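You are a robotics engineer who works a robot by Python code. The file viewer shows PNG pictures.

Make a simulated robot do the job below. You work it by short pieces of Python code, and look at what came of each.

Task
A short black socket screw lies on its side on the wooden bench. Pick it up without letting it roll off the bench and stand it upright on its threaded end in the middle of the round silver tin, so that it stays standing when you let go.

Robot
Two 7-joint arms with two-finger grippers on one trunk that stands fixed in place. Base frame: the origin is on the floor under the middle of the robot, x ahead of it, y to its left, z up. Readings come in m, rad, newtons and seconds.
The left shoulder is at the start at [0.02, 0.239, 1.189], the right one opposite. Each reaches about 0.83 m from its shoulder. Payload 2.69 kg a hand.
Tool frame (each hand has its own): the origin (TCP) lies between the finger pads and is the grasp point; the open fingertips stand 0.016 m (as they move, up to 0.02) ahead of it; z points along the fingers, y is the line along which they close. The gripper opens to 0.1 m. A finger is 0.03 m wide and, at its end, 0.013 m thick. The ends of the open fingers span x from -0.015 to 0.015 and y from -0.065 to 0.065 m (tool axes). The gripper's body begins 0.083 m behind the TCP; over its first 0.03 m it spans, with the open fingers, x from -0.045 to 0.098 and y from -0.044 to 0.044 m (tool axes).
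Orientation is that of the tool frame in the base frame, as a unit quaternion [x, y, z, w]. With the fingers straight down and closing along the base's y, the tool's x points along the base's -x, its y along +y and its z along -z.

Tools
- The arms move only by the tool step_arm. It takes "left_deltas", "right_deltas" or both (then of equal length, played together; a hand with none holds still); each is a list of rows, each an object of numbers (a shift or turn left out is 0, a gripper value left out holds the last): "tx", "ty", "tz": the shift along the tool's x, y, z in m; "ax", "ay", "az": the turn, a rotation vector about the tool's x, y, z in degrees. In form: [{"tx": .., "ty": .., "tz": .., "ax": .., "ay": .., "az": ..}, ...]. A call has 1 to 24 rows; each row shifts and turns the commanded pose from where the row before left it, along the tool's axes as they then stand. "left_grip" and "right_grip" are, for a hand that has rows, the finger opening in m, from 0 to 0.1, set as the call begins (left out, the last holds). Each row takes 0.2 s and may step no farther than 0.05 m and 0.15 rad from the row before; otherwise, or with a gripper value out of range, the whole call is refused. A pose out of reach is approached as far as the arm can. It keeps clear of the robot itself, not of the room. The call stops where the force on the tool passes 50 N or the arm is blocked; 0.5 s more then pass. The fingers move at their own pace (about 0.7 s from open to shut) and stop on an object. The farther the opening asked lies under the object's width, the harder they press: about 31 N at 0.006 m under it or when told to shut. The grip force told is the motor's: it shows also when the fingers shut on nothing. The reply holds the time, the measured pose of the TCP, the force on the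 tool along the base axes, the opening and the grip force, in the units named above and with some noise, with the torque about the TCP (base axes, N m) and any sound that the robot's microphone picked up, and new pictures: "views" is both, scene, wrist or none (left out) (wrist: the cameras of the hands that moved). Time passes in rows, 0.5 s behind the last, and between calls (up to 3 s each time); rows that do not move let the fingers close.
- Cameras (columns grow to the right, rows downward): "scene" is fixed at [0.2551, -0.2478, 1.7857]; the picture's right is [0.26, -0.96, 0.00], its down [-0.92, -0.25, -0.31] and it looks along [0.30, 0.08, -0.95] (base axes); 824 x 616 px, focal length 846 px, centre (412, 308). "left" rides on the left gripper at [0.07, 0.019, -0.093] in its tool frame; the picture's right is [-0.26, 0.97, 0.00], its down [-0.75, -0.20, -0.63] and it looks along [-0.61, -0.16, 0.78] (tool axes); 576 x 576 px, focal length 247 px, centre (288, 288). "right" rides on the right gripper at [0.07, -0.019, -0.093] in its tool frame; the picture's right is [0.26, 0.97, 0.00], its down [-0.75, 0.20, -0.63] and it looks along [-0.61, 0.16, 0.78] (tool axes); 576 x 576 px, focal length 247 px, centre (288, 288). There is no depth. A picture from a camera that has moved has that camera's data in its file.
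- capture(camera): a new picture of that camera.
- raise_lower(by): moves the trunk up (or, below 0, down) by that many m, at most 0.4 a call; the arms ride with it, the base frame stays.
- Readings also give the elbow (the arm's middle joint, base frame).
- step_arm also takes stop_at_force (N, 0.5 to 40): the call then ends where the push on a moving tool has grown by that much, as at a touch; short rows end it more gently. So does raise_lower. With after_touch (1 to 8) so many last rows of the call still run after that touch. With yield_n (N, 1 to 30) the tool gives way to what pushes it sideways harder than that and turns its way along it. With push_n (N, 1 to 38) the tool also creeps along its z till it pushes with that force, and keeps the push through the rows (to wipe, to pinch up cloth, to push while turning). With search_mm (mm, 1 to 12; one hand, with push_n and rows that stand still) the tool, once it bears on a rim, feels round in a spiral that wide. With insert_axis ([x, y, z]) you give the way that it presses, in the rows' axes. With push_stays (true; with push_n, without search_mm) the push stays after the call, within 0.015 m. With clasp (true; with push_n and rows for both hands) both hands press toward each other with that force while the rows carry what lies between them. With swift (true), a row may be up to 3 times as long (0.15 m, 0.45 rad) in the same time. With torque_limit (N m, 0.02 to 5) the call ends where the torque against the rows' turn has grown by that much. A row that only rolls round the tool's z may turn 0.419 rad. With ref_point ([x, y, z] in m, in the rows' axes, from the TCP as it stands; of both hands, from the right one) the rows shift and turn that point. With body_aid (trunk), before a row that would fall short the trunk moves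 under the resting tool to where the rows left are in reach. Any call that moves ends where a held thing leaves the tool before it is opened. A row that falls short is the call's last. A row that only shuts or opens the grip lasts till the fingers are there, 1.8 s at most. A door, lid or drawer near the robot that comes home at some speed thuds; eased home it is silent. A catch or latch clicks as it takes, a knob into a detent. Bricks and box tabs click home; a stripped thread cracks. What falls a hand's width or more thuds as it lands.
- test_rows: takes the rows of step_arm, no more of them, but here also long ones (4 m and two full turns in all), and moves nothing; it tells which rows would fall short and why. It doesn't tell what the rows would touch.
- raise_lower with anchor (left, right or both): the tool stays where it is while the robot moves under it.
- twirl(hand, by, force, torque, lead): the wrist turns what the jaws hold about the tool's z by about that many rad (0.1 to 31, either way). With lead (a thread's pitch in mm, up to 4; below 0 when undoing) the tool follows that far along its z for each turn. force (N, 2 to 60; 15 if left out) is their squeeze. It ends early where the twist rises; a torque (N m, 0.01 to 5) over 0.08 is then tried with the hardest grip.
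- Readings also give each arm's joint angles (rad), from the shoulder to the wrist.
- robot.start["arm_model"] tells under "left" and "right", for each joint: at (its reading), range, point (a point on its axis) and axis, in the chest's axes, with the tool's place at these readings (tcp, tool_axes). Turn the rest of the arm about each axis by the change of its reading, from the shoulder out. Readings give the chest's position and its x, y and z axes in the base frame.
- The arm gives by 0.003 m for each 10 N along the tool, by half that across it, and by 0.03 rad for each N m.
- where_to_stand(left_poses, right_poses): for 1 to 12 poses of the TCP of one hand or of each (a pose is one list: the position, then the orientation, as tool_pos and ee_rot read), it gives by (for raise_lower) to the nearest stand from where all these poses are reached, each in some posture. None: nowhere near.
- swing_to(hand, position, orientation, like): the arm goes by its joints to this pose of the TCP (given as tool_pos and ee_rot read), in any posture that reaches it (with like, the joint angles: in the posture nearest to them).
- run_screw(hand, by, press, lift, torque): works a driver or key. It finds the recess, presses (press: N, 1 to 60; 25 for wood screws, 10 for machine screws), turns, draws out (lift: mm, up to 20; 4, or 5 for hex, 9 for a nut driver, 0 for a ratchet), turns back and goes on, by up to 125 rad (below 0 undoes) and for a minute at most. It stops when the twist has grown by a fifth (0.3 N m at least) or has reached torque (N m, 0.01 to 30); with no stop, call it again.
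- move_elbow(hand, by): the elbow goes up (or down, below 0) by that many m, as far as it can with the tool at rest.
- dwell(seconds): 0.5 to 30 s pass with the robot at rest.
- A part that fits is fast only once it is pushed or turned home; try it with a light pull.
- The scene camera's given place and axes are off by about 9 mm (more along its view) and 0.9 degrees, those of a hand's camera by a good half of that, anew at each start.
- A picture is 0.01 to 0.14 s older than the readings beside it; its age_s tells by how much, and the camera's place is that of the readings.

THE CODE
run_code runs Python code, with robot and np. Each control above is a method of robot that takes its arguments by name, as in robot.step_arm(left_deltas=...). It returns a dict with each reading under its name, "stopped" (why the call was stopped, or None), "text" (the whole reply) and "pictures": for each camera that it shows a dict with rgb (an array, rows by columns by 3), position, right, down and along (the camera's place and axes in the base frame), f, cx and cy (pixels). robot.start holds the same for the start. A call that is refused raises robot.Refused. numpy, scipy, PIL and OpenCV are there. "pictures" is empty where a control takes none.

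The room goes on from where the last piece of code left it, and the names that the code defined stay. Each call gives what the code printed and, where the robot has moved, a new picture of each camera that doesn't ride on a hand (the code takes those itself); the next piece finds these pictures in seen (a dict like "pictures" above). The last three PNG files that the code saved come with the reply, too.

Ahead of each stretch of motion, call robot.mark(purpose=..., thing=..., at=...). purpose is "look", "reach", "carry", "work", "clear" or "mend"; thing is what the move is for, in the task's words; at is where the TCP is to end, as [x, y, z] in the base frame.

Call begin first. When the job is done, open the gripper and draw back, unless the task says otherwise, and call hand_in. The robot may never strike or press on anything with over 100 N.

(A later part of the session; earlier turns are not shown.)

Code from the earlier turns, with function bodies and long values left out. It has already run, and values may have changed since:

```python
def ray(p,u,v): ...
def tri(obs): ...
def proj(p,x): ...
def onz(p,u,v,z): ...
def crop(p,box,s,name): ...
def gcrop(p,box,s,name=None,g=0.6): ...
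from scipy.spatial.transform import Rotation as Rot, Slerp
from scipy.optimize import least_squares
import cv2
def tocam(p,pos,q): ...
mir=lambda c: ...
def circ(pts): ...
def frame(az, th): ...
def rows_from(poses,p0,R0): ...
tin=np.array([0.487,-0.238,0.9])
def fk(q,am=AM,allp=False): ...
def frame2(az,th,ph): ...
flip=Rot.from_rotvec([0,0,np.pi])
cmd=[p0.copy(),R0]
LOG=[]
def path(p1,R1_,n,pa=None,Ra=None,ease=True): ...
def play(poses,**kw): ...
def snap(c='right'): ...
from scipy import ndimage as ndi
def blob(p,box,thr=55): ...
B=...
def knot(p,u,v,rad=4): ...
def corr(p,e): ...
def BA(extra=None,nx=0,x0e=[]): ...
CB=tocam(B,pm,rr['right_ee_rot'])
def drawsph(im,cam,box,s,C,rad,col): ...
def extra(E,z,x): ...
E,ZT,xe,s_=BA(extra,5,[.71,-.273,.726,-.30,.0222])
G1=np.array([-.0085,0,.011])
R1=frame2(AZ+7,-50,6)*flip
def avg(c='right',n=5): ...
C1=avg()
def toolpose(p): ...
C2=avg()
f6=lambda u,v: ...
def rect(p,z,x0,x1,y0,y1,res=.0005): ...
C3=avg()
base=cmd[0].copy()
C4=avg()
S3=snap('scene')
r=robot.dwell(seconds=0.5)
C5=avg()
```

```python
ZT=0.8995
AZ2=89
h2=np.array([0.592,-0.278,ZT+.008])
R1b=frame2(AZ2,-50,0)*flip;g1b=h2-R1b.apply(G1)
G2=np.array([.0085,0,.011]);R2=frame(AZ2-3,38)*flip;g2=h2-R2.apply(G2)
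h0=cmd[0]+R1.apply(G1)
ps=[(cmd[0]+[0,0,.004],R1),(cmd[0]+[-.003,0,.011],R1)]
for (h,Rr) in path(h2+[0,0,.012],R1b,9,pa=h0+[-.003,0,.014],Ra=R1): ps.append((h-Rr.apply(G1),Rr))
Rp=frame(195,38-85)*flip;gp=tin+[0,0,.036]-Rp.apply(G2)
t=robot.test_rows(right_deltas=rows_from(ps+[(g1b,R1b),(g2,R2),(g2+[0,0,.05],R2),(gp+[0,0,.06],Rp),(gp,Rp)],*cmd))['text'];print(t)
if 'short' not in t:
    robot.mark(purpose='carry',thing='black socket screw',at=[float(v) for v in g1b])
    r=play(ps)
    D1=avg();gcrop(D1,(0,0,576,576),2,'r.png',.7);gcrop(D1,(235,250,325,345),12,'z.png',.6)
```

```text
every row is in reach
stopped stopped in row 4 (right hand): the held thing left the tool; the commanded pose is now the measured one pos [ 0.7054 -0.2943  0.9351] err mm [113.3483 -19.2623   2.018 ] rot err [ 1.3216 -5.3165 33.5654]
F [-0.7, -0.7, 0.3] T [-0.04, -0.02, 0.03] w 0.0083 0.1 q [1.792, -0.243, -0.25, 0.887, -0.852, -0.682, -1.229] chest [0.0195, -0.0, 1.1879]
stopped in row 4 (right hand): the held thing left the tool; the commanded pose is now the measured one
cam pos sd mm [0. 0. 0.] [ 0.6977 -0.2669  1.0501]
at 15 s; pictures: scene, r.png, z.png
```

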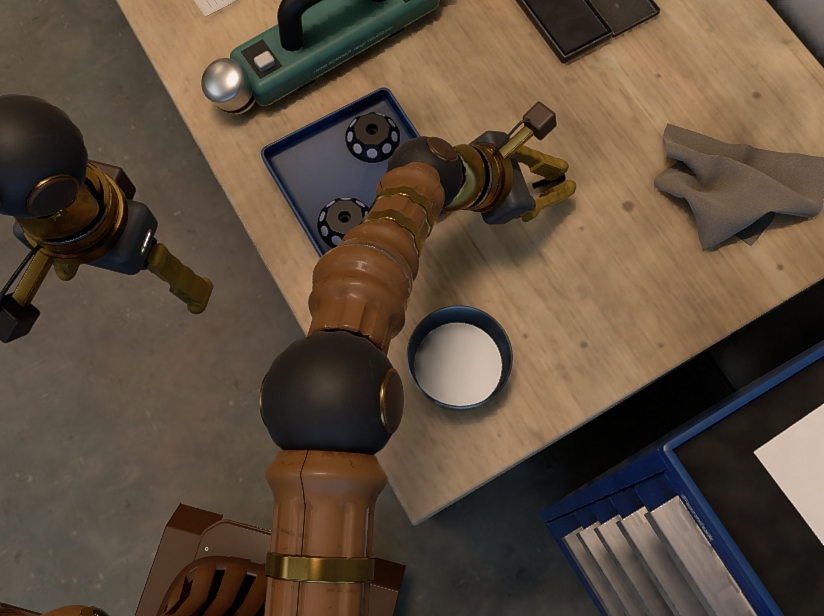

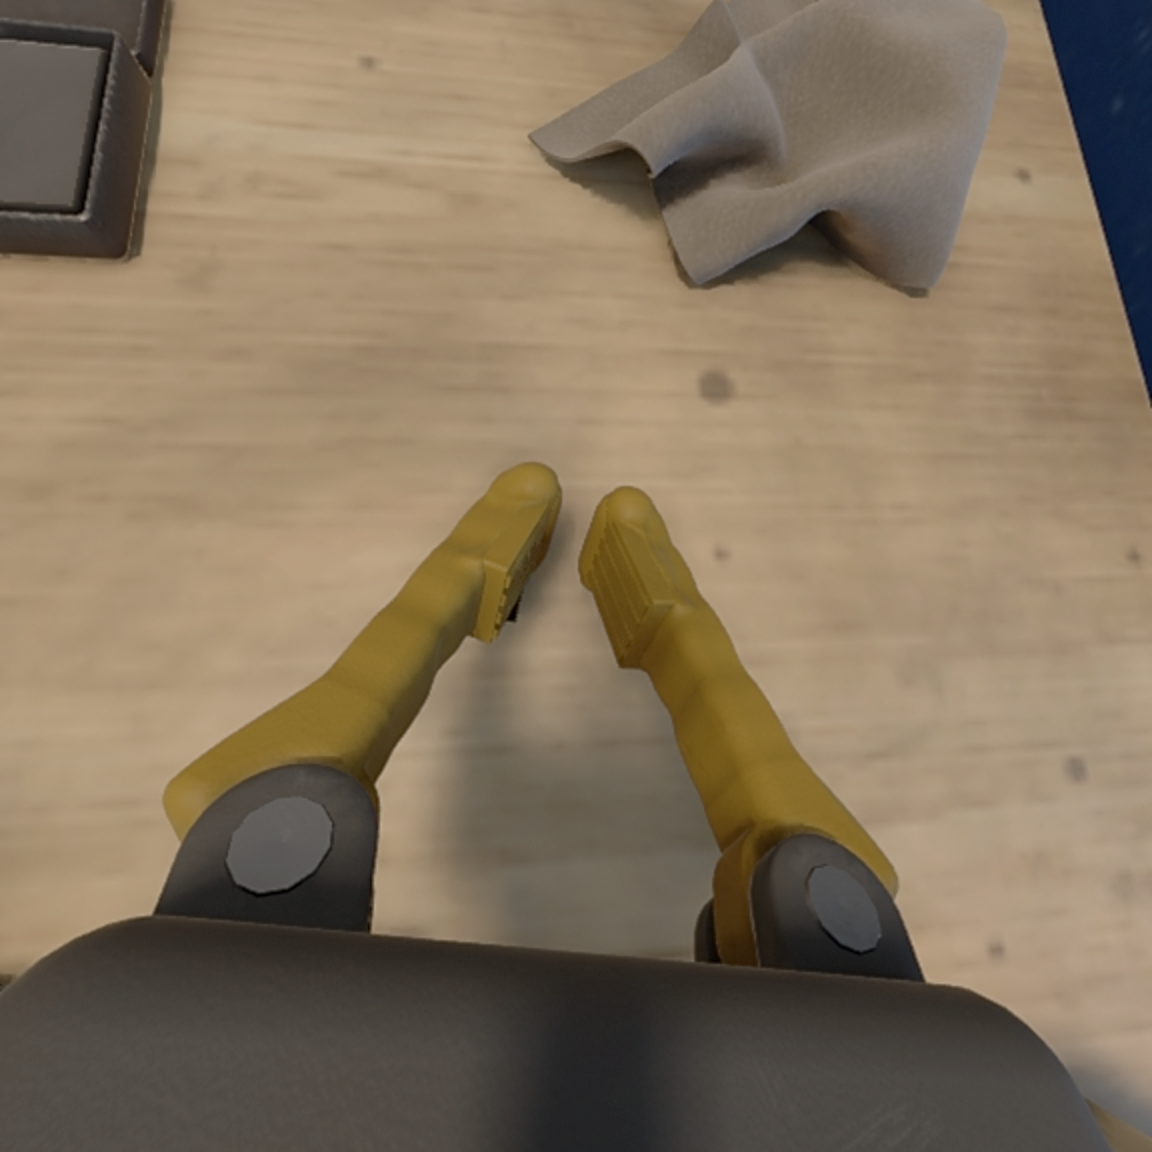

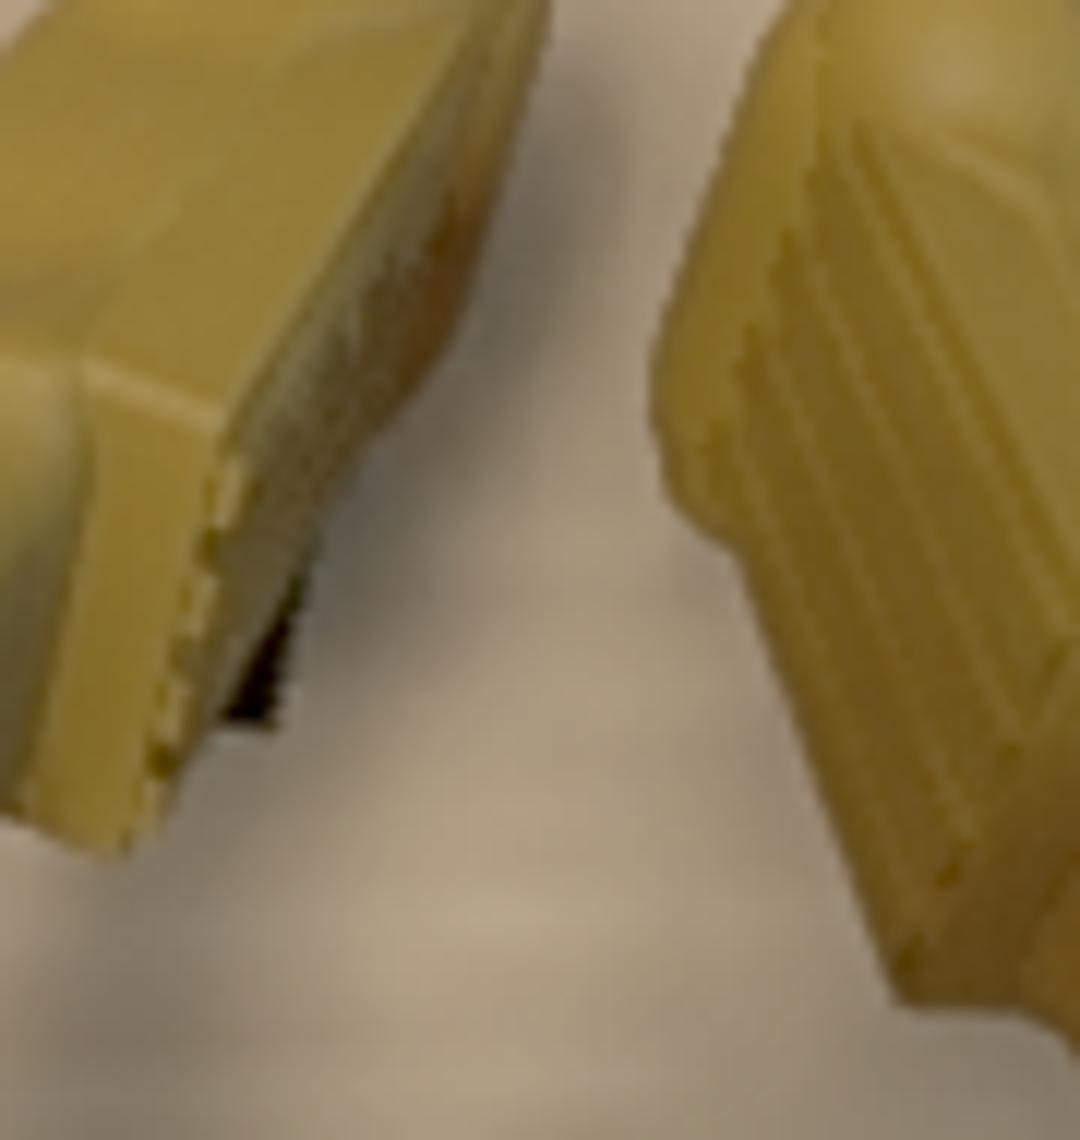

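```python
r=LOG[-1];cmd[:]=list(toolpose(D1));print(cmd[0],r['right_tool_pos'])
def flat(p):
    g=p['rgb'].astype(np.float32).mean(2)+5
    return ndi.gaussian_filter(g,1.2)/ndi.gaussian_filter(g,9)-1
def woodmask(p):
    a=ndi.gaussian_filter(p['rgb'].astype(float),(1,1,0))+1
    m=(a[...,2]/a[...,0]>.42)&(a[...,2]/a[...,0]<.66)&(a[...,0]>105)
    m=ndi.binary_closing(m,iterations=8)
    return ndi.binary_erosion(m,iterations=16)
def align(pa,pb,z):
    # true pose of camera b, given a, from the wood grain
    a,b=corr(pa,E['r']),corr(pb,E['r']);fa,fb=flat(a),flat(b);mb=woodmask(b)
    V,U=np.nonzero(woodmask(a));V,U=V[::3],U[::3]
    d=a['along']+np.outer((U+.5-288)/a['f'],a['right'])+np.outer((V+.5-288)/a['f'],a['down'])
    X=a['position']+d*((z-a['position'][2])/d[:,2])[:,None]
    u=proj(b,X);ok=(u>3).all(1)&(u<572).all(1);ok[ok]=mb[u[ok,1].astype(int),u[ok,0].astype(int)]
    X,va=X[ok],fa[V[ok],U[ok]]
    def res(e):
        u=proj(corr(b,e),X)-.5
        return ndi.map_coordinates(fb,[u[:,1],u[:,0]],order=1,output=float)-va
    s=least_squares(res,np.zeros(6),x_scale=[.001]*3+[.005]*3,loss='soft_l1',f_scale=.005,diff_step=None)
    bb=corr(b,s.x);Ct=corr(CB,E['r'])
    Rr=Rot.from_matrix(np.c_[bb['right'],bb['down'],bb['along']]@np.c_[Ct['right'],Ct['down'],Ct['along']].T)
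    t=bb['position']-Rr.apply(Ct['position'])
    print(len(X),'res',np.std(s.fun)/np.std(va),'seen',t,'read',toolpose(pb)[0],'drot',(Rr*toolpose(pb)[1].inv()).as_rotvec(degrees=True))
    return bb,t,Rr
for p in(C1,C3,C4,C5,D1): align(C2,p,.9)
S4=avg('scene');gcrop(S4,(500,130,600,230),10,'z.png')
```

```text
[ 0.7052 -0.2935  0.9358] [0.7054, -0.2943, 0.9351]
36237 res 0.242767489347034 seen [ 0.7246 -0.3003  0.9385] read [ 0.7248 -0.2999  0.9387] drot [-0.0432  0.0893 -0.0245]
39401 res 0.06740852824652742 seen [ 0.7243 -0.2989  0.9222] read [ 0.7243 -0.2989  0.9222] drot [-0.0106  0.0211 -0.0099]
39246 res 0.15790568678793307 seen [ 0.7247 -0.2984  0.9227] read [ 0.7242 -0.2984  0.924 ] drot [-0.0669  0.0364  0.0442]
39262 res 0.15769838089731172 seen [ 0.7247 -0.2984  0.9227] read [ 0.7242 -0.2984  0.9241] drot [-0.0611  0.0339  0.0417]
38852 res 0.21832085688573766 seen [ 0.7052 -0.2947  0.9358] read [ 0.7052 -0.2935  0.9358] drot [-0.0456  0.111   0.0545]
cam pos sd mm [0. 0. 0.] [ 0.2551 -0.2478  1.7857]
at 15 s; pictures: z.png
```

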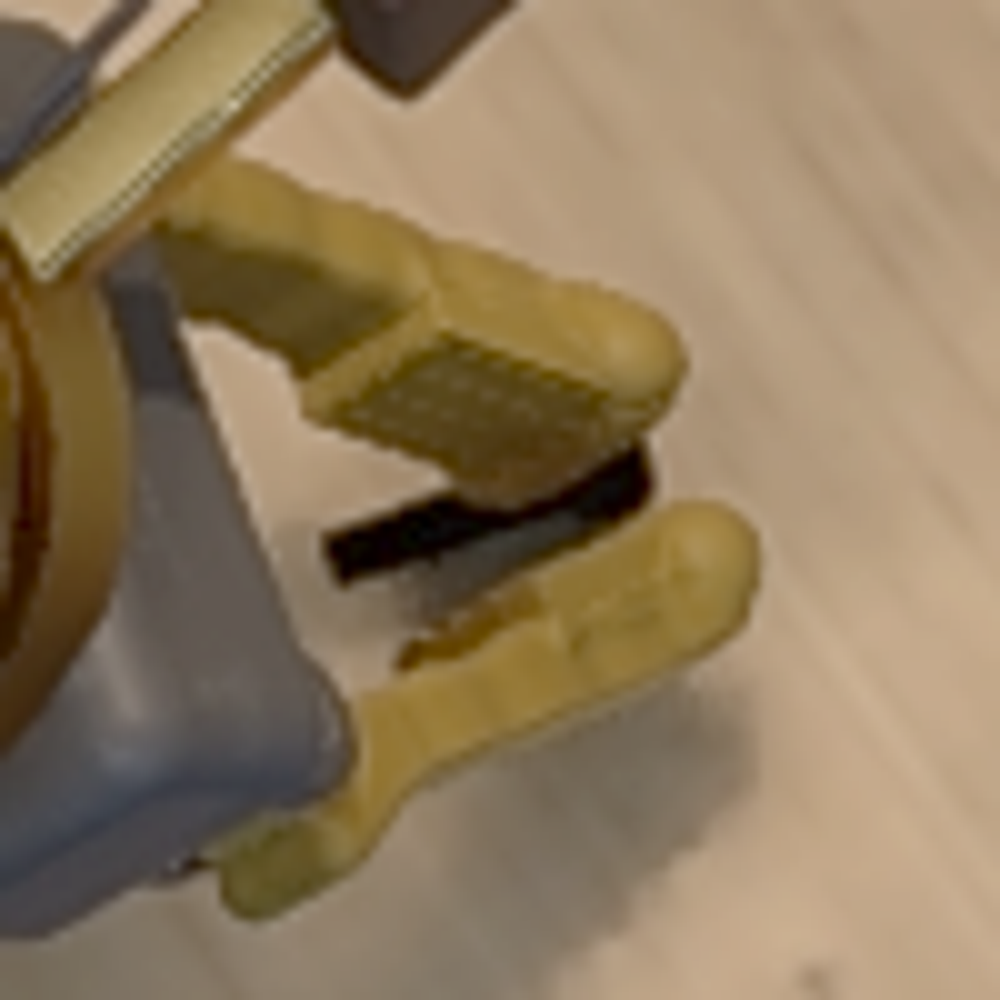

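```python
from scipy.spatial import ConvexHull
def hull(cam,c0,c1,rad):
    v=(c1-c0)/np.linalg.norm(c1-c0);a=np.cross(v,[.31,.52,.13]);a/=np.linalg.norm(a);b=np.cross(v,a)
    t=np.linspace(0,2*np.pi,72,endpoint=False);ring=rad*(np.outer(np.cos(t),a)+np.outer(np.sin(t),b))
    return ConvexHull(proj(cam,np.r_[c0+ring,c1+ring]))
def sil(cam,h,s,dim):
    rh,lh,rs,ls=dim
    return hull(cam,h-s*lh/2,h+s*lh/2,rh),hull(cam,h,h+s*(lh/2+ls),rs)
def sdist(H,pts): return np.min([(pts@h.equations[:,:2].T+h.equations[:,2]).max(1) for h in H],0)
def edges(p,box,thr=35,minbg=60):
    g=p['rgb'].astype(float).mean(2);sub=g[box[1]:box[3],box[0]:box[2]]
    m=ndi.binary_fill_holes(ndi.binary_closing(sub<thr,iterations=2));lab,n=ndi.label(m);m=lab==np.argmax(np.bincount(lab.ravel())[1:])+1
    c=max(cv2.findContours(m.astype(np.uint8),cv2.RETR_EXTERNAL,cv2.CHAIN_APPROX_NONE)[0],key=len)[:,0]
    sm=ndi.gaussian_filter(m.astype(float),1.3);gy,gx=np.gradient(sm);out=[]
    t=np.linspace(-2,4,61)
    for u,v in c:
        n=-np.array([gx[v,u],gy[v,u]]);n/=np.linalg.norm(n)+1e-9
        pr=ndi.map_coordinates(g,[v+box[1]+n[1]*t,u+box[0]+n[0]*t],order=1)
        lo,hi=pr[:8].mean(),pr[-10:].mean()
        if hi<minbg or lo>thr: continue
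        k=np.argmax(pr>(lo+hi)/2);out.append(np.array([u+box[0]+.5,v+box[1]+.5])+n*(t[k]-.05))
    return np.array(out)
def sdir(az,el): return np.array([np.cos(az)*np.cos(el),np.sin(az)*np.cos(el),np.sin(el)])
def lying(cam,pts,h0,az0,dim=None,zt=.9):
    def un(x):
        d=x[3:] if dim is None else dim
        el=np.arctan((d[0]-d[2])/d[3]);return np.r_[x[:2],zt+d[0]*np.cos(el)+d[1]/2*np.sin(el)],sdir(x[2],-el),d
    x0=np.r_[h0[:2],np.radians(az0),[.0065,.008,.0037,.03] if dim is None else []]
    s=least_squares(lambda x:sdist(sil(cam,*un(x)),pts),x0,x_scale=np.r_[.001,.001,.03,[.001]*(len(x0)-3)],loss='soft_l1',f_scale=.3)
    h,sv,d=un(s.x);print('head',h,'az',np.degrees(s.x[2]),'dim',np.array(d)*1e3,'rms',np.std(s.fun));return h,sv,d
for p,box in[(B,(225,115,270,195)),(C1,(250,270,295,345)),(C2,(250,260,300,345)),(C3,(250,260,300,345))]:
    lying(corr(p,E['r']),edges(p,box),[.728,-.3],120)
e5=edges(C5,(250,290,300,345),25);e5=e5[e5[:,1]>295]
lying(align(C2,C5,.9)[0],e5,[.728,-.3],120,dim=[.0062,.008,.0034,.03])
def rect(p,z,x0,x1,y0,y1,res=.0001):
    Y,X=np.meshgrid(np.arange(y1,y0,-res),np.arange(x1,x0,-res));u=proj(p,np.stack([X,Y,np.full_like(X,z)],-1))-.5
    return cv2.remap(p['rgb'],u[...,0].astype(np.float32),u[...,1].astype(np.float32),cv2.INTER_CUBIC)
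Sc=corr(S4,E['s'])
print('before',onz(Sc,525+145/20,155+577/20,.9035),onz(Sc,525+795/20,155+500/20,.907))
print('now',onz(Sc,533.2,185.9,.9035),onz(Sc,565.5,180.0,.907))
```

```text
head [ 0.7269 -0.3015  0.9065] az 120.36043771330066 dim [ 6.2053  7.7152  3.5448 29.7485] rms 0.20008795493306492
head [ 0.7281 -0.3003  0.9065] az 120.31476400741744 dim [ 6.1729  7.8062  3.3782 29.7902] rms 0.14344183844922626
head [ 0.7279 -0.3008  0.9066] az 120.26400211529548 dim [ 6.2238  7.6287  3.4019 29.9004] rms 0.15734752747386294
head [ 0.7278 -0.3007  0.9066] az 120.31692731912406 dim [ 6.2206  7.6967  3.3989 29.8227] rms 0.16230413944932925
39262 res 0.15769838089731172 seen [ 0.7247 -0.2984  0.9227] read [ 0.7242 -0.2984  0.9241] drot [-0.0611  0.0339  0.0417]
head [ 0.7283 -0.3005  0.9065] az 122.4063327896876 dim [ 6.2  8.   3.4 30. ] rms 0.11162375199792275
before [ 0.7111 -0.2723  0.9035] [ 0.7233 -0.3073  0.907 ]
now [ 0.7088 -0.2739  0.9035] [ 0.7236 -0.3081  0.907 ]
at 15 s; pictures: none, as the robot has not moved
```

```python
DIM=[.0062,.0077,.0034,.02985]
head=np.array([0.7275,-0.3015,ZT+.0068])
R1=frame2(128,-52,0)*flip;g1=head-R1.apply(G1)
print(np.linalg.norm(g1-R1.apply([0,0,.205])-[.02,-.239,1.109]))
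robot.mark(purpose='mend',thing='black socket screw',at=[float(v) for v in g1])
r=robot.raise_lower(by=-0.08,anchor='right');print(r['text'])
cmd[:]=list(toolpose(snap()));print(cmd[0])
ps=path(g1+[0,0,.011],R1,5)
t=robot.test_rows(right_deltas=rows_from(ps+[(g1-[0,0,.004],R1)],*cmd))['text'];print(t)
if 'short' not in t:
    r=play(ps,right_grip=0.024)
    D2=avg();gcrop(D2,(180,190,400,350),6,'r.png',.7)
    cam,t2,Rt2=align(C2,D2,.9)
    lying(cam,edges(D2,(250,262,305,345),28),head,124,DIM)
```

```text
0.6129267477080914
clock: 16.7
left_tool_pos: [0.4269, 0.0354, 1.0488]
left_ee_rot: [0.0, 1.0, 0.002, -0.001]
left_force: [-0.2, -0.4, -0.3]
left_wrist_torque: [0.0, 0.01, 0.02]
left_width: 0.0998
left_finger_force: 0.2
left_joint angles: [2.695, -0.115, 0.536, 1.656, -0.166, -1.038, 0.616]
left_elbow: [0.18, 0.1869, 1.387]
right_tool_pos: [0.7034, -0.295, 0.9376]
right_ee_rot: [0.785, -0.451, 0.392, 0.162]
right_force: [0.0, -0.6, 0.4]
right_wrist_torque: [0.04, -0.02, 0.02]
right_width: 0.0083
right_finger_force: 0.0
right_joint angles: [1.984, -0.232, -0.192, 0.99, -0.815, -0.714, -1.339]
right_elbow: [0.3194, -0.1661, 1.2095]
trunk travel left (down, up): [-0.336, 0.354]
chest position: [0.0199, 0.0002, 1.109]
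chest axes: [[0.9998, 0.0, -0.0174], [0.0, 1.0, 0.0], [0.0174, 0.0, 0.9998]]
[ 0.7027 -0.2934  0.9379]
every row is in reach
stopped None pos [ 0.7262 -0.3007  0.9274] err mm [ 0.8148 -1.9068 -3.3704] rot err [ 0.0854  0.1418 -0.304 ]
F [-0.4, 0.1, -0.1] T [-0.01, -0.01, 0.02] w 0.0236 0.0 q [1.874, -0.192, -0.182, 0.794, -0.84, -0.78, -1.513] chest [0.0199, 0.0001, 1.1091]
chest axes: [[0.9998, 0.0, -0.0174], [0.0, 1.0, 0.0], [0.0174, 0.0, 0.9998]]
cam pos sd mm [0. 0. 0.] [ 0.7235 -0.2643  1.0419]
35429 res 0.22489866991414723 seen [ 0.7271 -0.3004  0.9282] read [ 0.7266 -0.2994  0.9297] drot [-0.181   0.0225  0.0163]
head [ 0.7274 -0.3013  0.9065] az 124.15956948029445 dim [ 6.2   7.7   3.4  29.85] rms 0.146393348408554
at 19 s; pictures: scene, r.png
```

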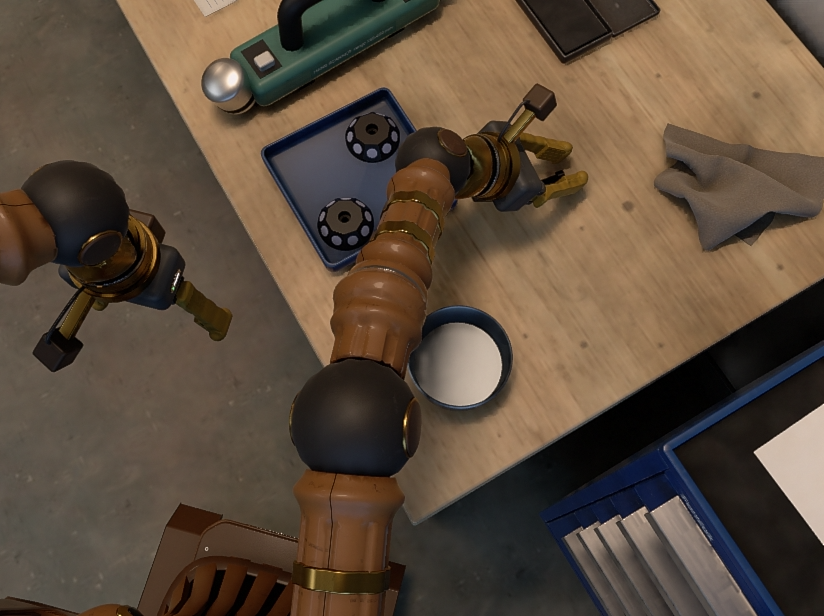

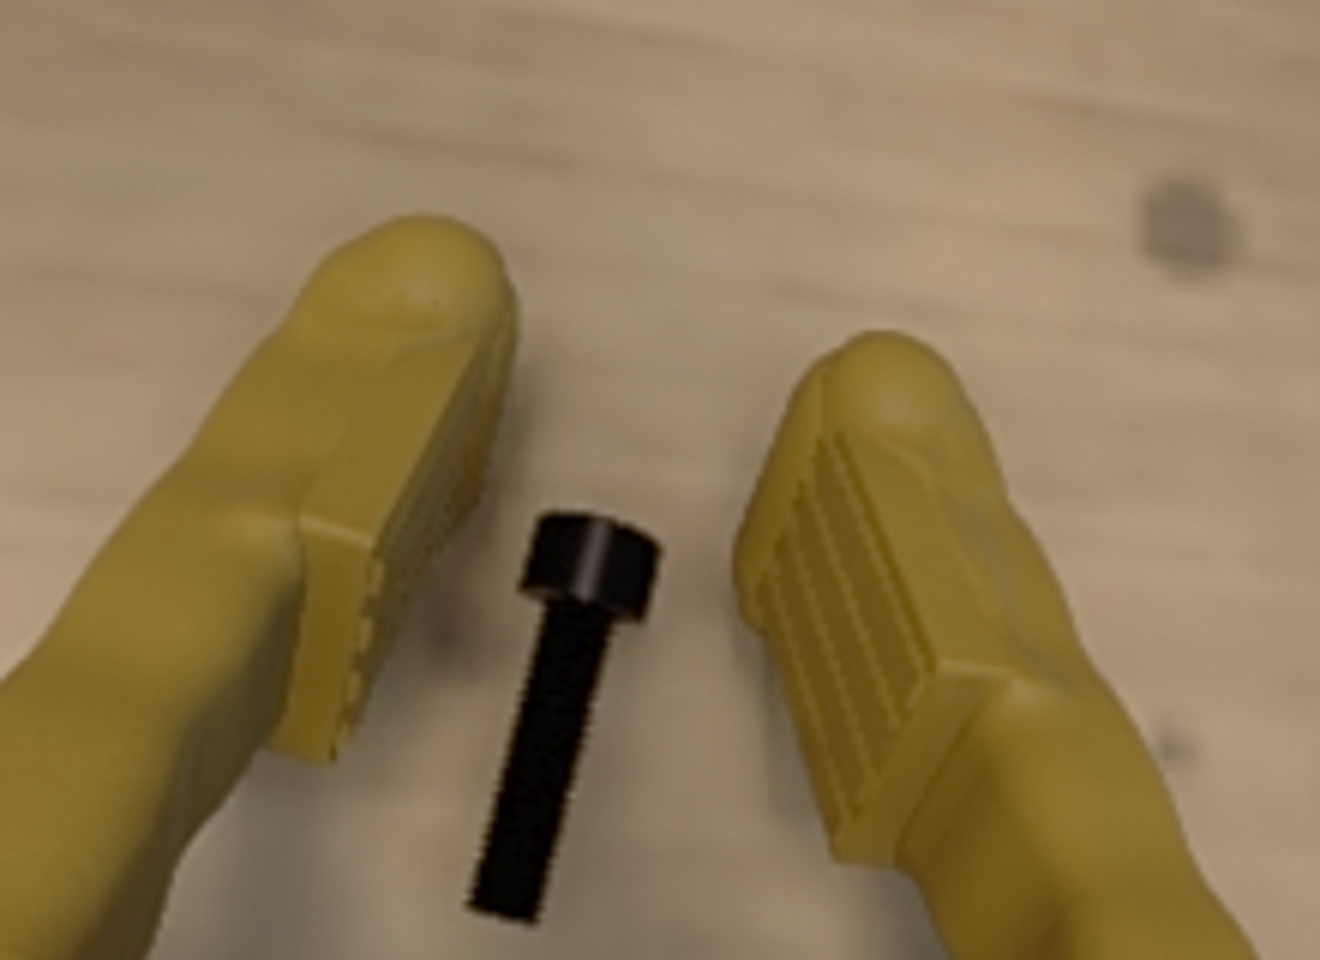

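```python
head=np.array([0.7274,-0.3013,ZT+.0068])
cmd[:]=[t2.copy(),R1];g1=head-R1.apply(G1);print(g1)
zs=[.006,.004,.002,.001,0,-.001,-.002,-.003,-.004,-.005]
r=play([(g1+[0,0,z],R1) for z in zs],stop_at_force=4,right_grip=0.018)
D3=avg();gcrop(D3,(180,190,400,350),6,'r.png',.7)
cam,t3,Rt3=align(C2,D3,.9)
h,s,_=lying(cam,edges(D3,(250,262,305,345),25),head,124,DIM)
print('head in tool',Rt3.inv().apply(h-t3),'s',Rt3.inv().apply(s),'y axis',Rt3.apply([0,1,0]))
```

```text
[ 0.7253 -0.2986  0.9198]
stopped stopped in row 10 (right hand): the force on the tool changed by as much as was asked; the commanded pose now lies on the row's line, as far along as the tool got pos [ 0.7264 -0.2975  0.9206] err mm [1.1148 1.0932 5.8296] rot err [-0.1206  0.1835 -0.0966]
F [-0.5, 0.4, -0.3] T [-0.04, 0.02, 0.03] w 0.0175 0.0 q [1.852, -0.197, -0.187, 0.777, -0.841, -0.784, -1.504] chest [0.0198, 0.0002, 1.109]
stopped in row 10 (right hand): the force on the tool changed by as much as was asked; the commanded pose now lies on the row's line, as far along as the tool got
cam pos sd mm [0. 0. 0.] [ 0.724  -0.2626  1.0334]
34515 res 0.20126477935488177 seen [ 0.7275 -0.2976  0.9198] read [ 0.7271 -0.2984  0.9214] drot [-0.0403  0.052   0.0127]
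head [ 0.7277 -0.301   0.9065] az 125.38247812368873 dim [ 6.2   7.7   3.4  29.85] rms 0.1610194537422656
head in tool [-0.0088  0.0018  0.0104] s [-0.6865 -0.0427 -0.7259] y axis [-0.79   -0.6131  0.0054]
at 21 s; pictures: scene, r.png
```

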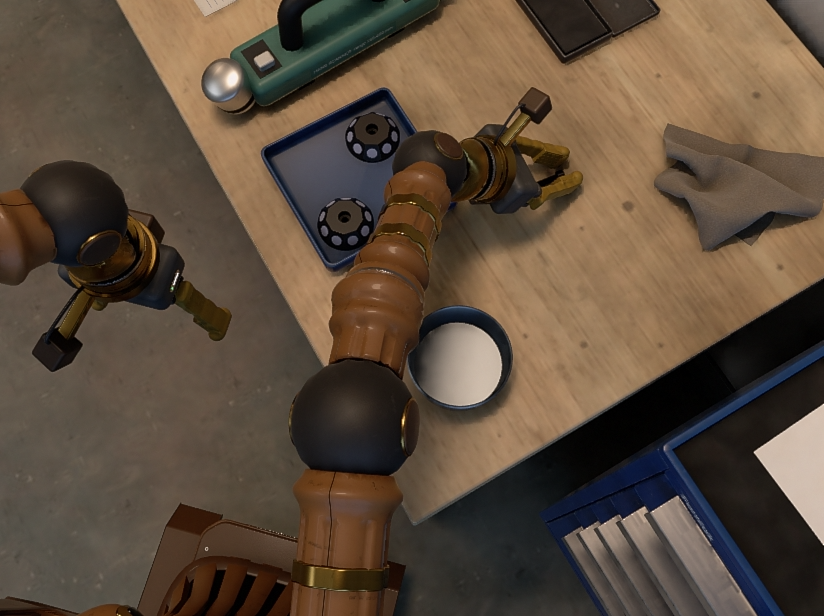

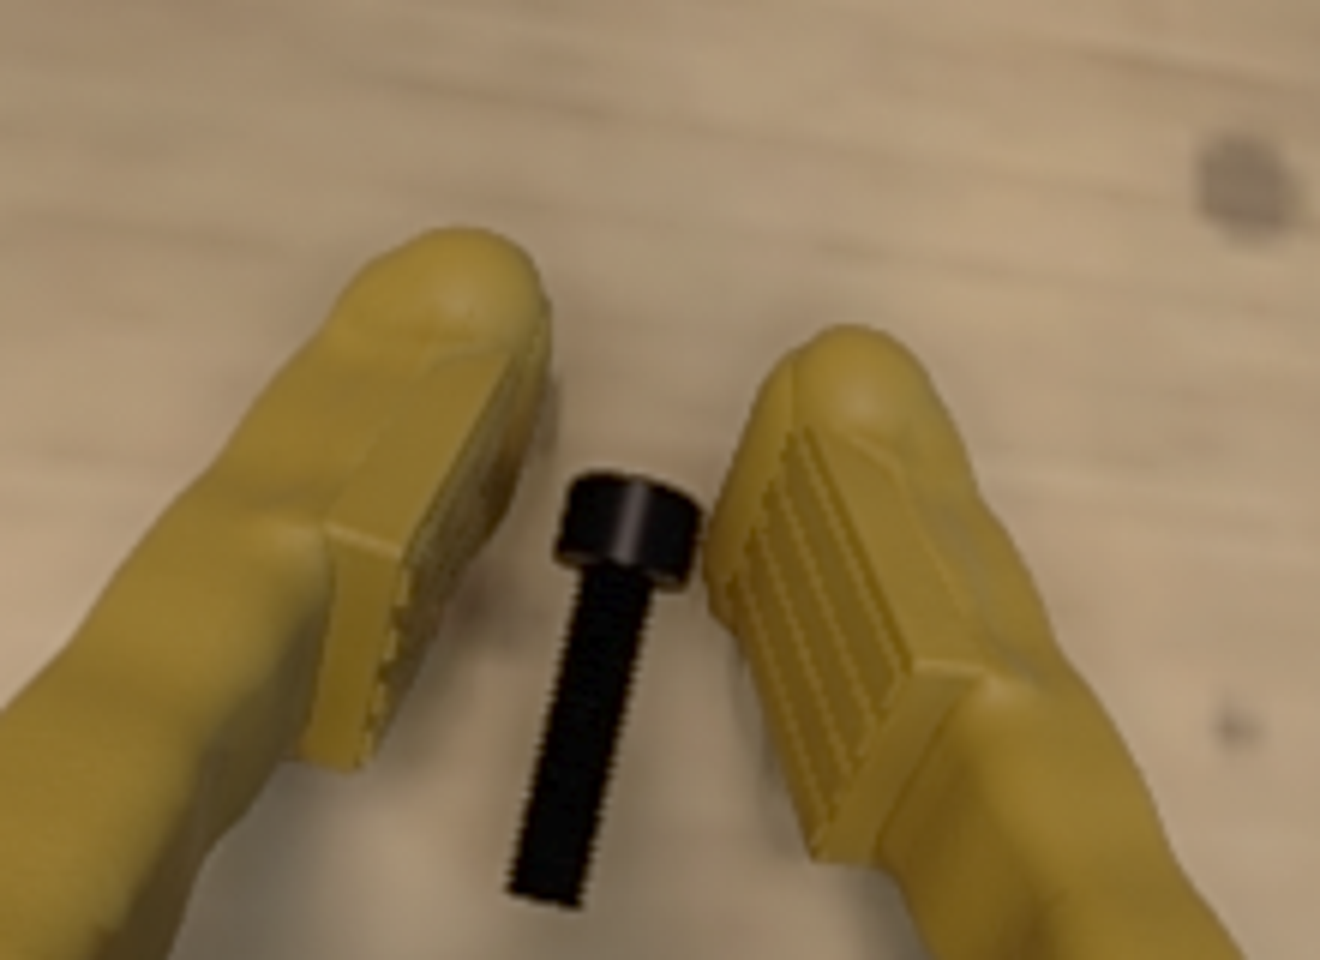

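```python
cmd[:]=[t3.copy(),R1]
r=play([(t3+[0,0,-.0015],R1),(t3+[0,0,-.003],R1)])
r=play([(t3+[0,0,-.0033],R1)]*3,right_grip=0.0085)
print(r.get('right_mean force'))
D4=avg();gcrop(D4,(235,250,325,345),12,'z.png',.6)
cam,t4,Rt4=align(C2,D4,.9)
```

```text
stopped None pos [ 0.7264 -0.2976  0.9204] err mm [-1.0894  0.0399  3.553 ] rot err [-0.3024 -0.0688 -0.2807]
F [1.8, -1.3, 4.5] T [0.02, -0.08, -0.03] w 0.0175 0.1 q [1.852, -0.199, -0.19, 0.78, -0.845, -0.778, -1.496] chest [0.0197, 0.0003, 1.1091]
chest axes: [[0.9999, 0.0, -0.0172], [0.0, 1.0, -0.0001], [0.0172, 0.0001, 0.9999]]
stopped None pos [ 0.7268 -0.2955  0.9195] err mm [-0.6894  2.1399  2.953 ] rot err [-0.2549 -0.2065 -0.2135]
F [0.7, 0.3, 5.1] T [-0.01, -0.05, -0.02] w 0.0118 10.9 q [1.85, -0.202, -0.194, 0.78, -0.846, -0.78, -1.489] chest [0.0195, 0.0003, 1.1091]
chest axes: [[0.9999, 0.0, -0.017], [0.0, 1.0, -0.0001], [0.017, 0.0001, 0.9999]]
[1.13, 0.06, 4.52]
cam pos sd mm [0. 0. 0.] [ 0.7224 -0.2594  1.0324]
35465 res 0.23410886645609588 seen [ 0.727  -0.2972  0.9193] read [ 0.7262 -0.2957  0.9206] drot [0.0157 0.0351 0.0255]
at 23 s; pictures: scene, z.png
```

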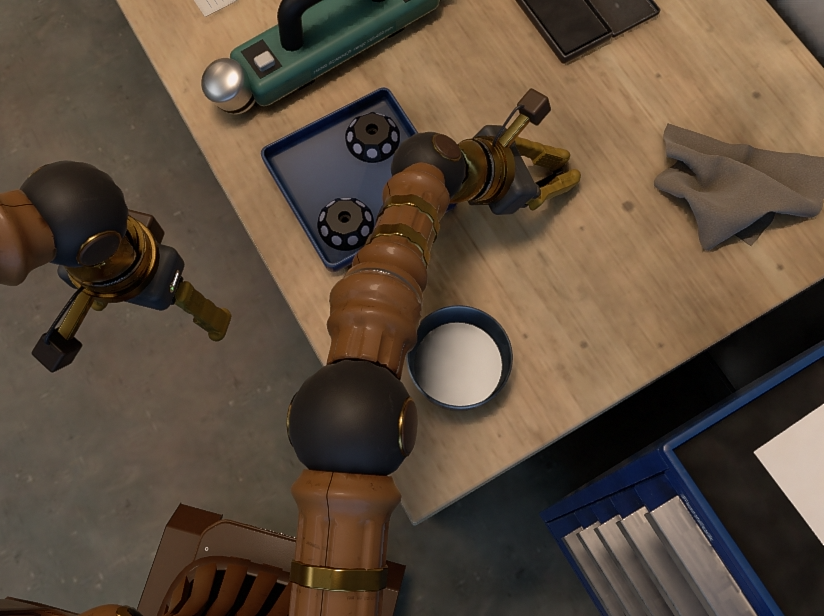

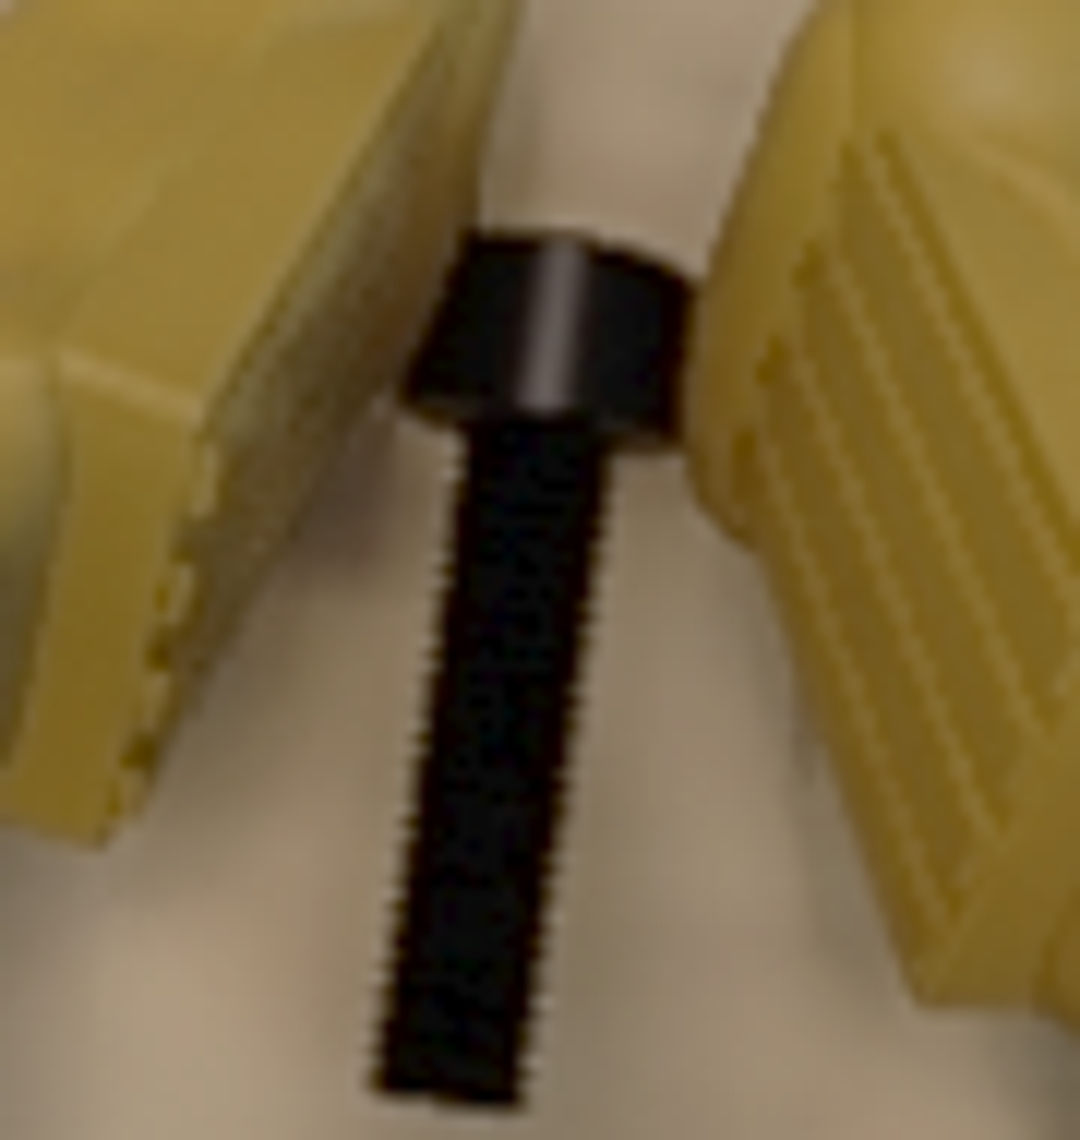

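```python
AZ2=90
h2=np.array([0.596,-0.280,ZT+.0068])
R1b=frame2(AZ2,-52,0)*flip;g1b=h2-R1b.apply(G1)
R2=frame(AZ2,38)*flip;g2=h2-R2.apply(G2)
h0=t4+R1.apply(G1)
ps=[(t4+[0,0,.001],R1),(t4+[-.002,0,.007],R1)]
for (h,Rr) in path(h2+[0,0,.007],R1b,9,pa=h0+[-.002,0,.009],Ra=R1): ps.append((h-Rr.apply(G1),Rr))
Rp=frame(195,38-85)*flip;gp=tin+[0,0,.036]-Rp.apply(G2)
t=robot.test_rows(right_deltas=rows_from(ps+[(g1b,R1b),(g2,R2),(g2+[0,0,.05],R2),(gp+[0,0,.06],Rp),(gp,Rp)],*cmd))['text'];print(t)
t=robot.test_rows(right_deltas=rows_from(ps+[(g1b,R1b),(g2,R2)],*cmd))['text'];print(t)
if 'short' not in t:
    robot.mark(purpose='carry',thing='black socket screw',at=[float(v) for v in g1b])
    r=play(ps)
    F1=snap();gcrop(F1,(0,0,576,576),2,'r.png',.7);gcrop(F1,(235,250,325,345),12,'z.png',.6)
```

```text
every row is in reach
every row is in reach
stopped None pos [ 0.5937 -0.2769  0.9274] err mm [-2.3    -0.335   0.6296] rot err [-0.1151  0.1439  0.1102]
F [0.0, 0.4, -0.6] T [-0.01, -0.02, 0.02] w 0.0118 11.4 q [1.981, -0.309, -0.12, 1.007, -0.689, -1.271, -1.037] chest [0.02, 0.0001, 1.1089]
chest axes: [[0.9998, 0.0, -0.0175], [0.0, 1.0, 0.0], [0.0175, 0.0, 0.9998]]
at 26 s; pictures: scene, r.png, z.png
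```

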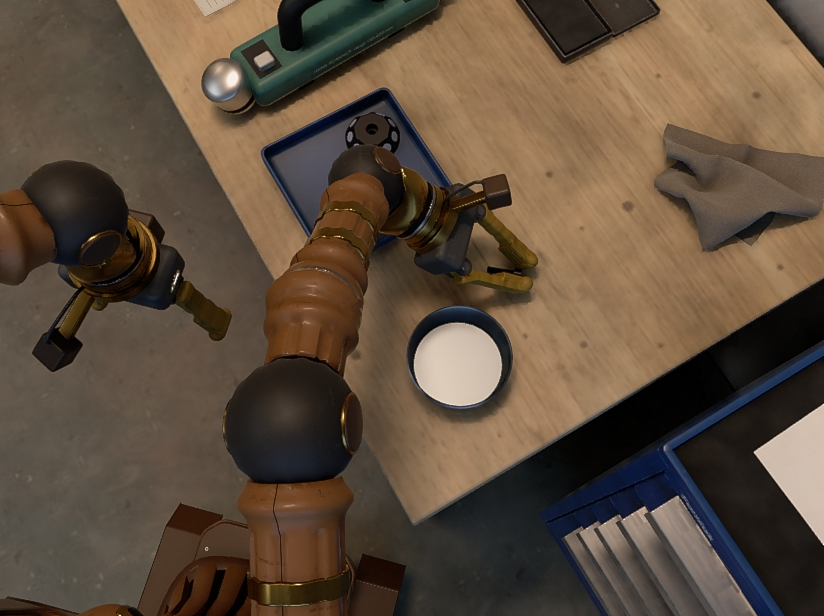

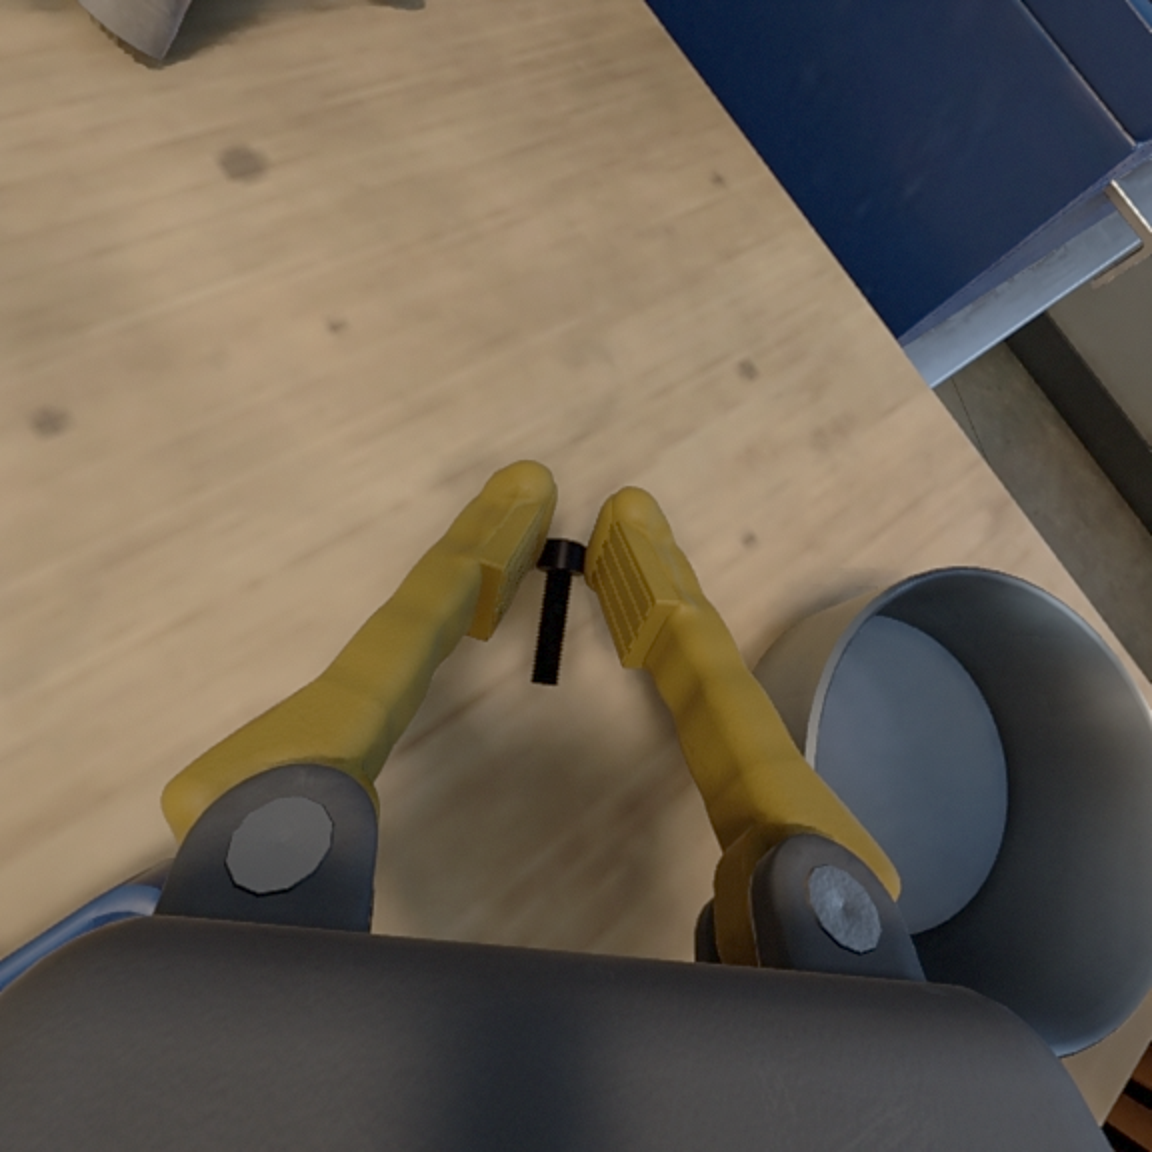

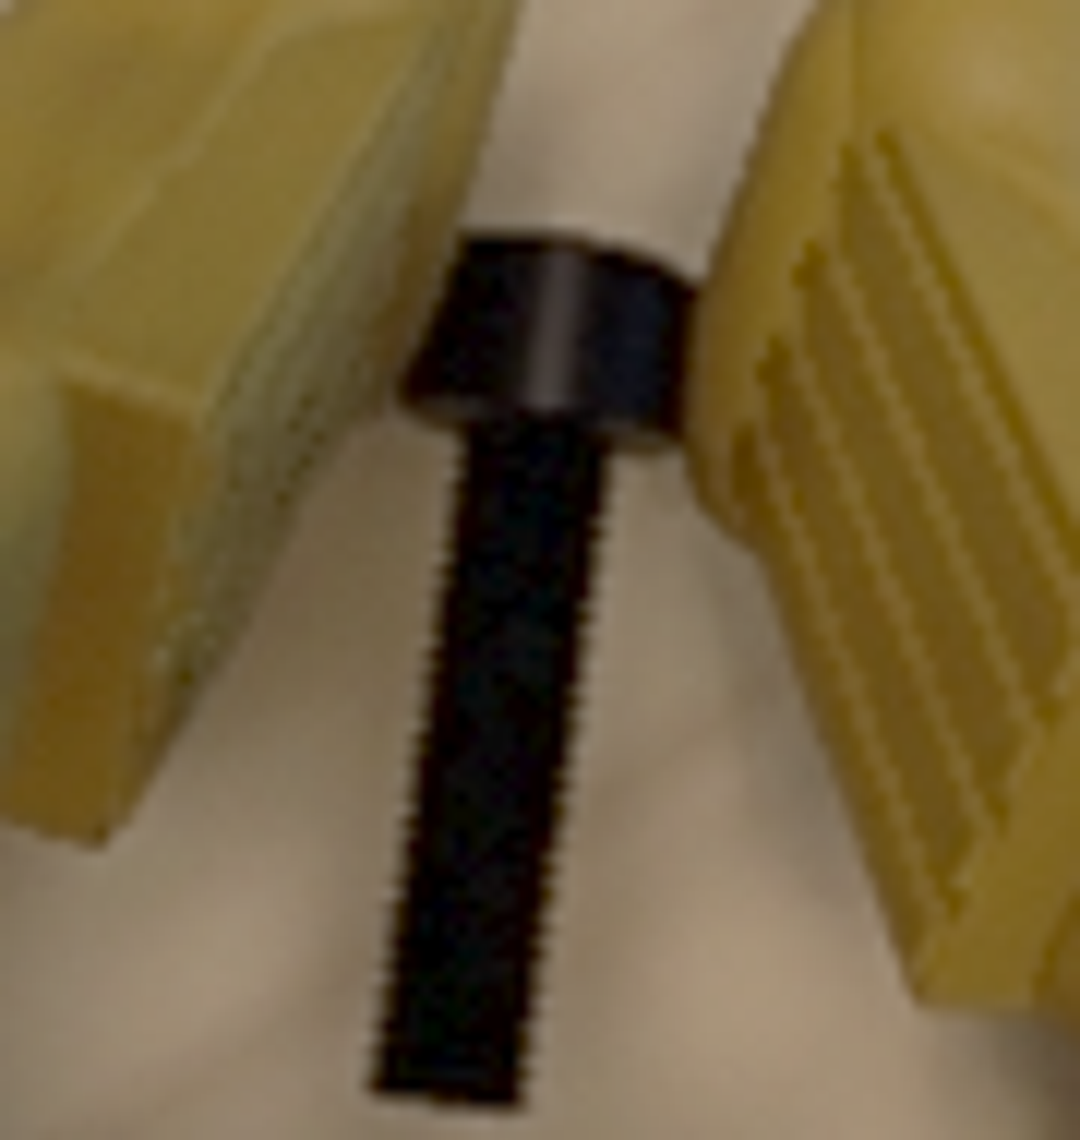

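```python
F2=avg();print(blob(F1,(250,262,305,345),25),blob(F2,(250,262,305,345),25))
base=cmd[0].copy()
r=play([(base+[0,0,-z],R1b) for z in[.002,.004,.0055,.0065,.0075,.0085,.0095,.0105,.0115]],stop_at_force=2.5)
F3=snap();cam,t5,Rt5=align(C2,F3,.9);print(blob(F3,(250,262,305,345),25))
cmd[:]=[t5.copy(),R1b]
if r['stopped']:
    robot.mark(purpose='clear',thing='black socket screw',at=[float(v) for v in t5])
    r=play([(t5,R1b)],right_grip=0.024)
    F4=avg();gcrop(F4,(180,190,400,350),6,'r.png',.7)
    cam,t5,Rt5=align(C2,F4,.9)
    h,s,_=lying(cam,edges(F4,(250,262,310,350),25),h2,90,DIM)
```

```text
cam pos sd mm [0. 0. 0.] [ 0.6144 -0.2453  1.0389]
(np.float64(277.6156950672646), np.float64(300.74304932735424), 1115) (np.float64(277.61446886446885), np.float64(300.8864468864469), 1092)
stopped stopped in row 9 (right hand): the force on the tool changed by as much as was asked; the commanded pose now lies on the row's line, as far along as the tool got pos [ 0.5932 -0.2761  0.919 ] err mm [-2.8     0.465   3.7296] rot err [-0.1151  0.0018 -0.1812]
F [-0.9, -0.3, 1.3] T [-0.03, 0.02, -0.01] w 0.0118 10.5 q [1.965, -0.311, -0.126, 1.002, -0.688, -1.264, -1.023] chest [0.0197, 0.0001, 1.1089]
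stopped in row 9 (right hand): the force on the tool changed by as much as was asked; the commanded pose now lies on the row's line, as far along as the tool got
14037 res 0.36695782048963604 seen [ 0.5936 -0.2758  0.9198] read [ 0.5952 -0.2764  0.9203] drot [ 0.0023  0.0719 -0.0123]
(np.float64(277.6933701657459), np.float64(301.0939226519337), 1086)
stopped None pos [ 0.5964 -0.2766  0.9216] err mm [ 2.76   -0.8122  1.7844] rot err [-0.0795 -0.0337 -0.2539]
F [2.4, 1.2, 2.1] T [0.03, -0.03, -0.02] w 0.0236 0.1 q [1.96, -0.311, -0.126, 0.991, -0.688, -1.271, -1.026] chest [0.0198, 0.0003, 1.1089]
chest axes: [[0.9999, 0.0, -0.0173], [0.0, 1.0, -0.0002], [0.0173, 0.0002, 0.9999]]
cam pos sd mm [0. 0. 0.] [ 0.6146 -0.2457  1.0331]
14098 res 0.3662698962999284 seen [ 0.5949 -0.2756  0.9205] read [ 0.5956 -0.276   0.921 ] drot [-0.0402 -0.0901  0.0037]
head [ 0.594  -0.2779  0.9065] az 92.65655270806491 dim [ 6.2   7.7   3.4  29.85] rms 0.16935947386784272
at 28 s; pictures: scene, r.png
```

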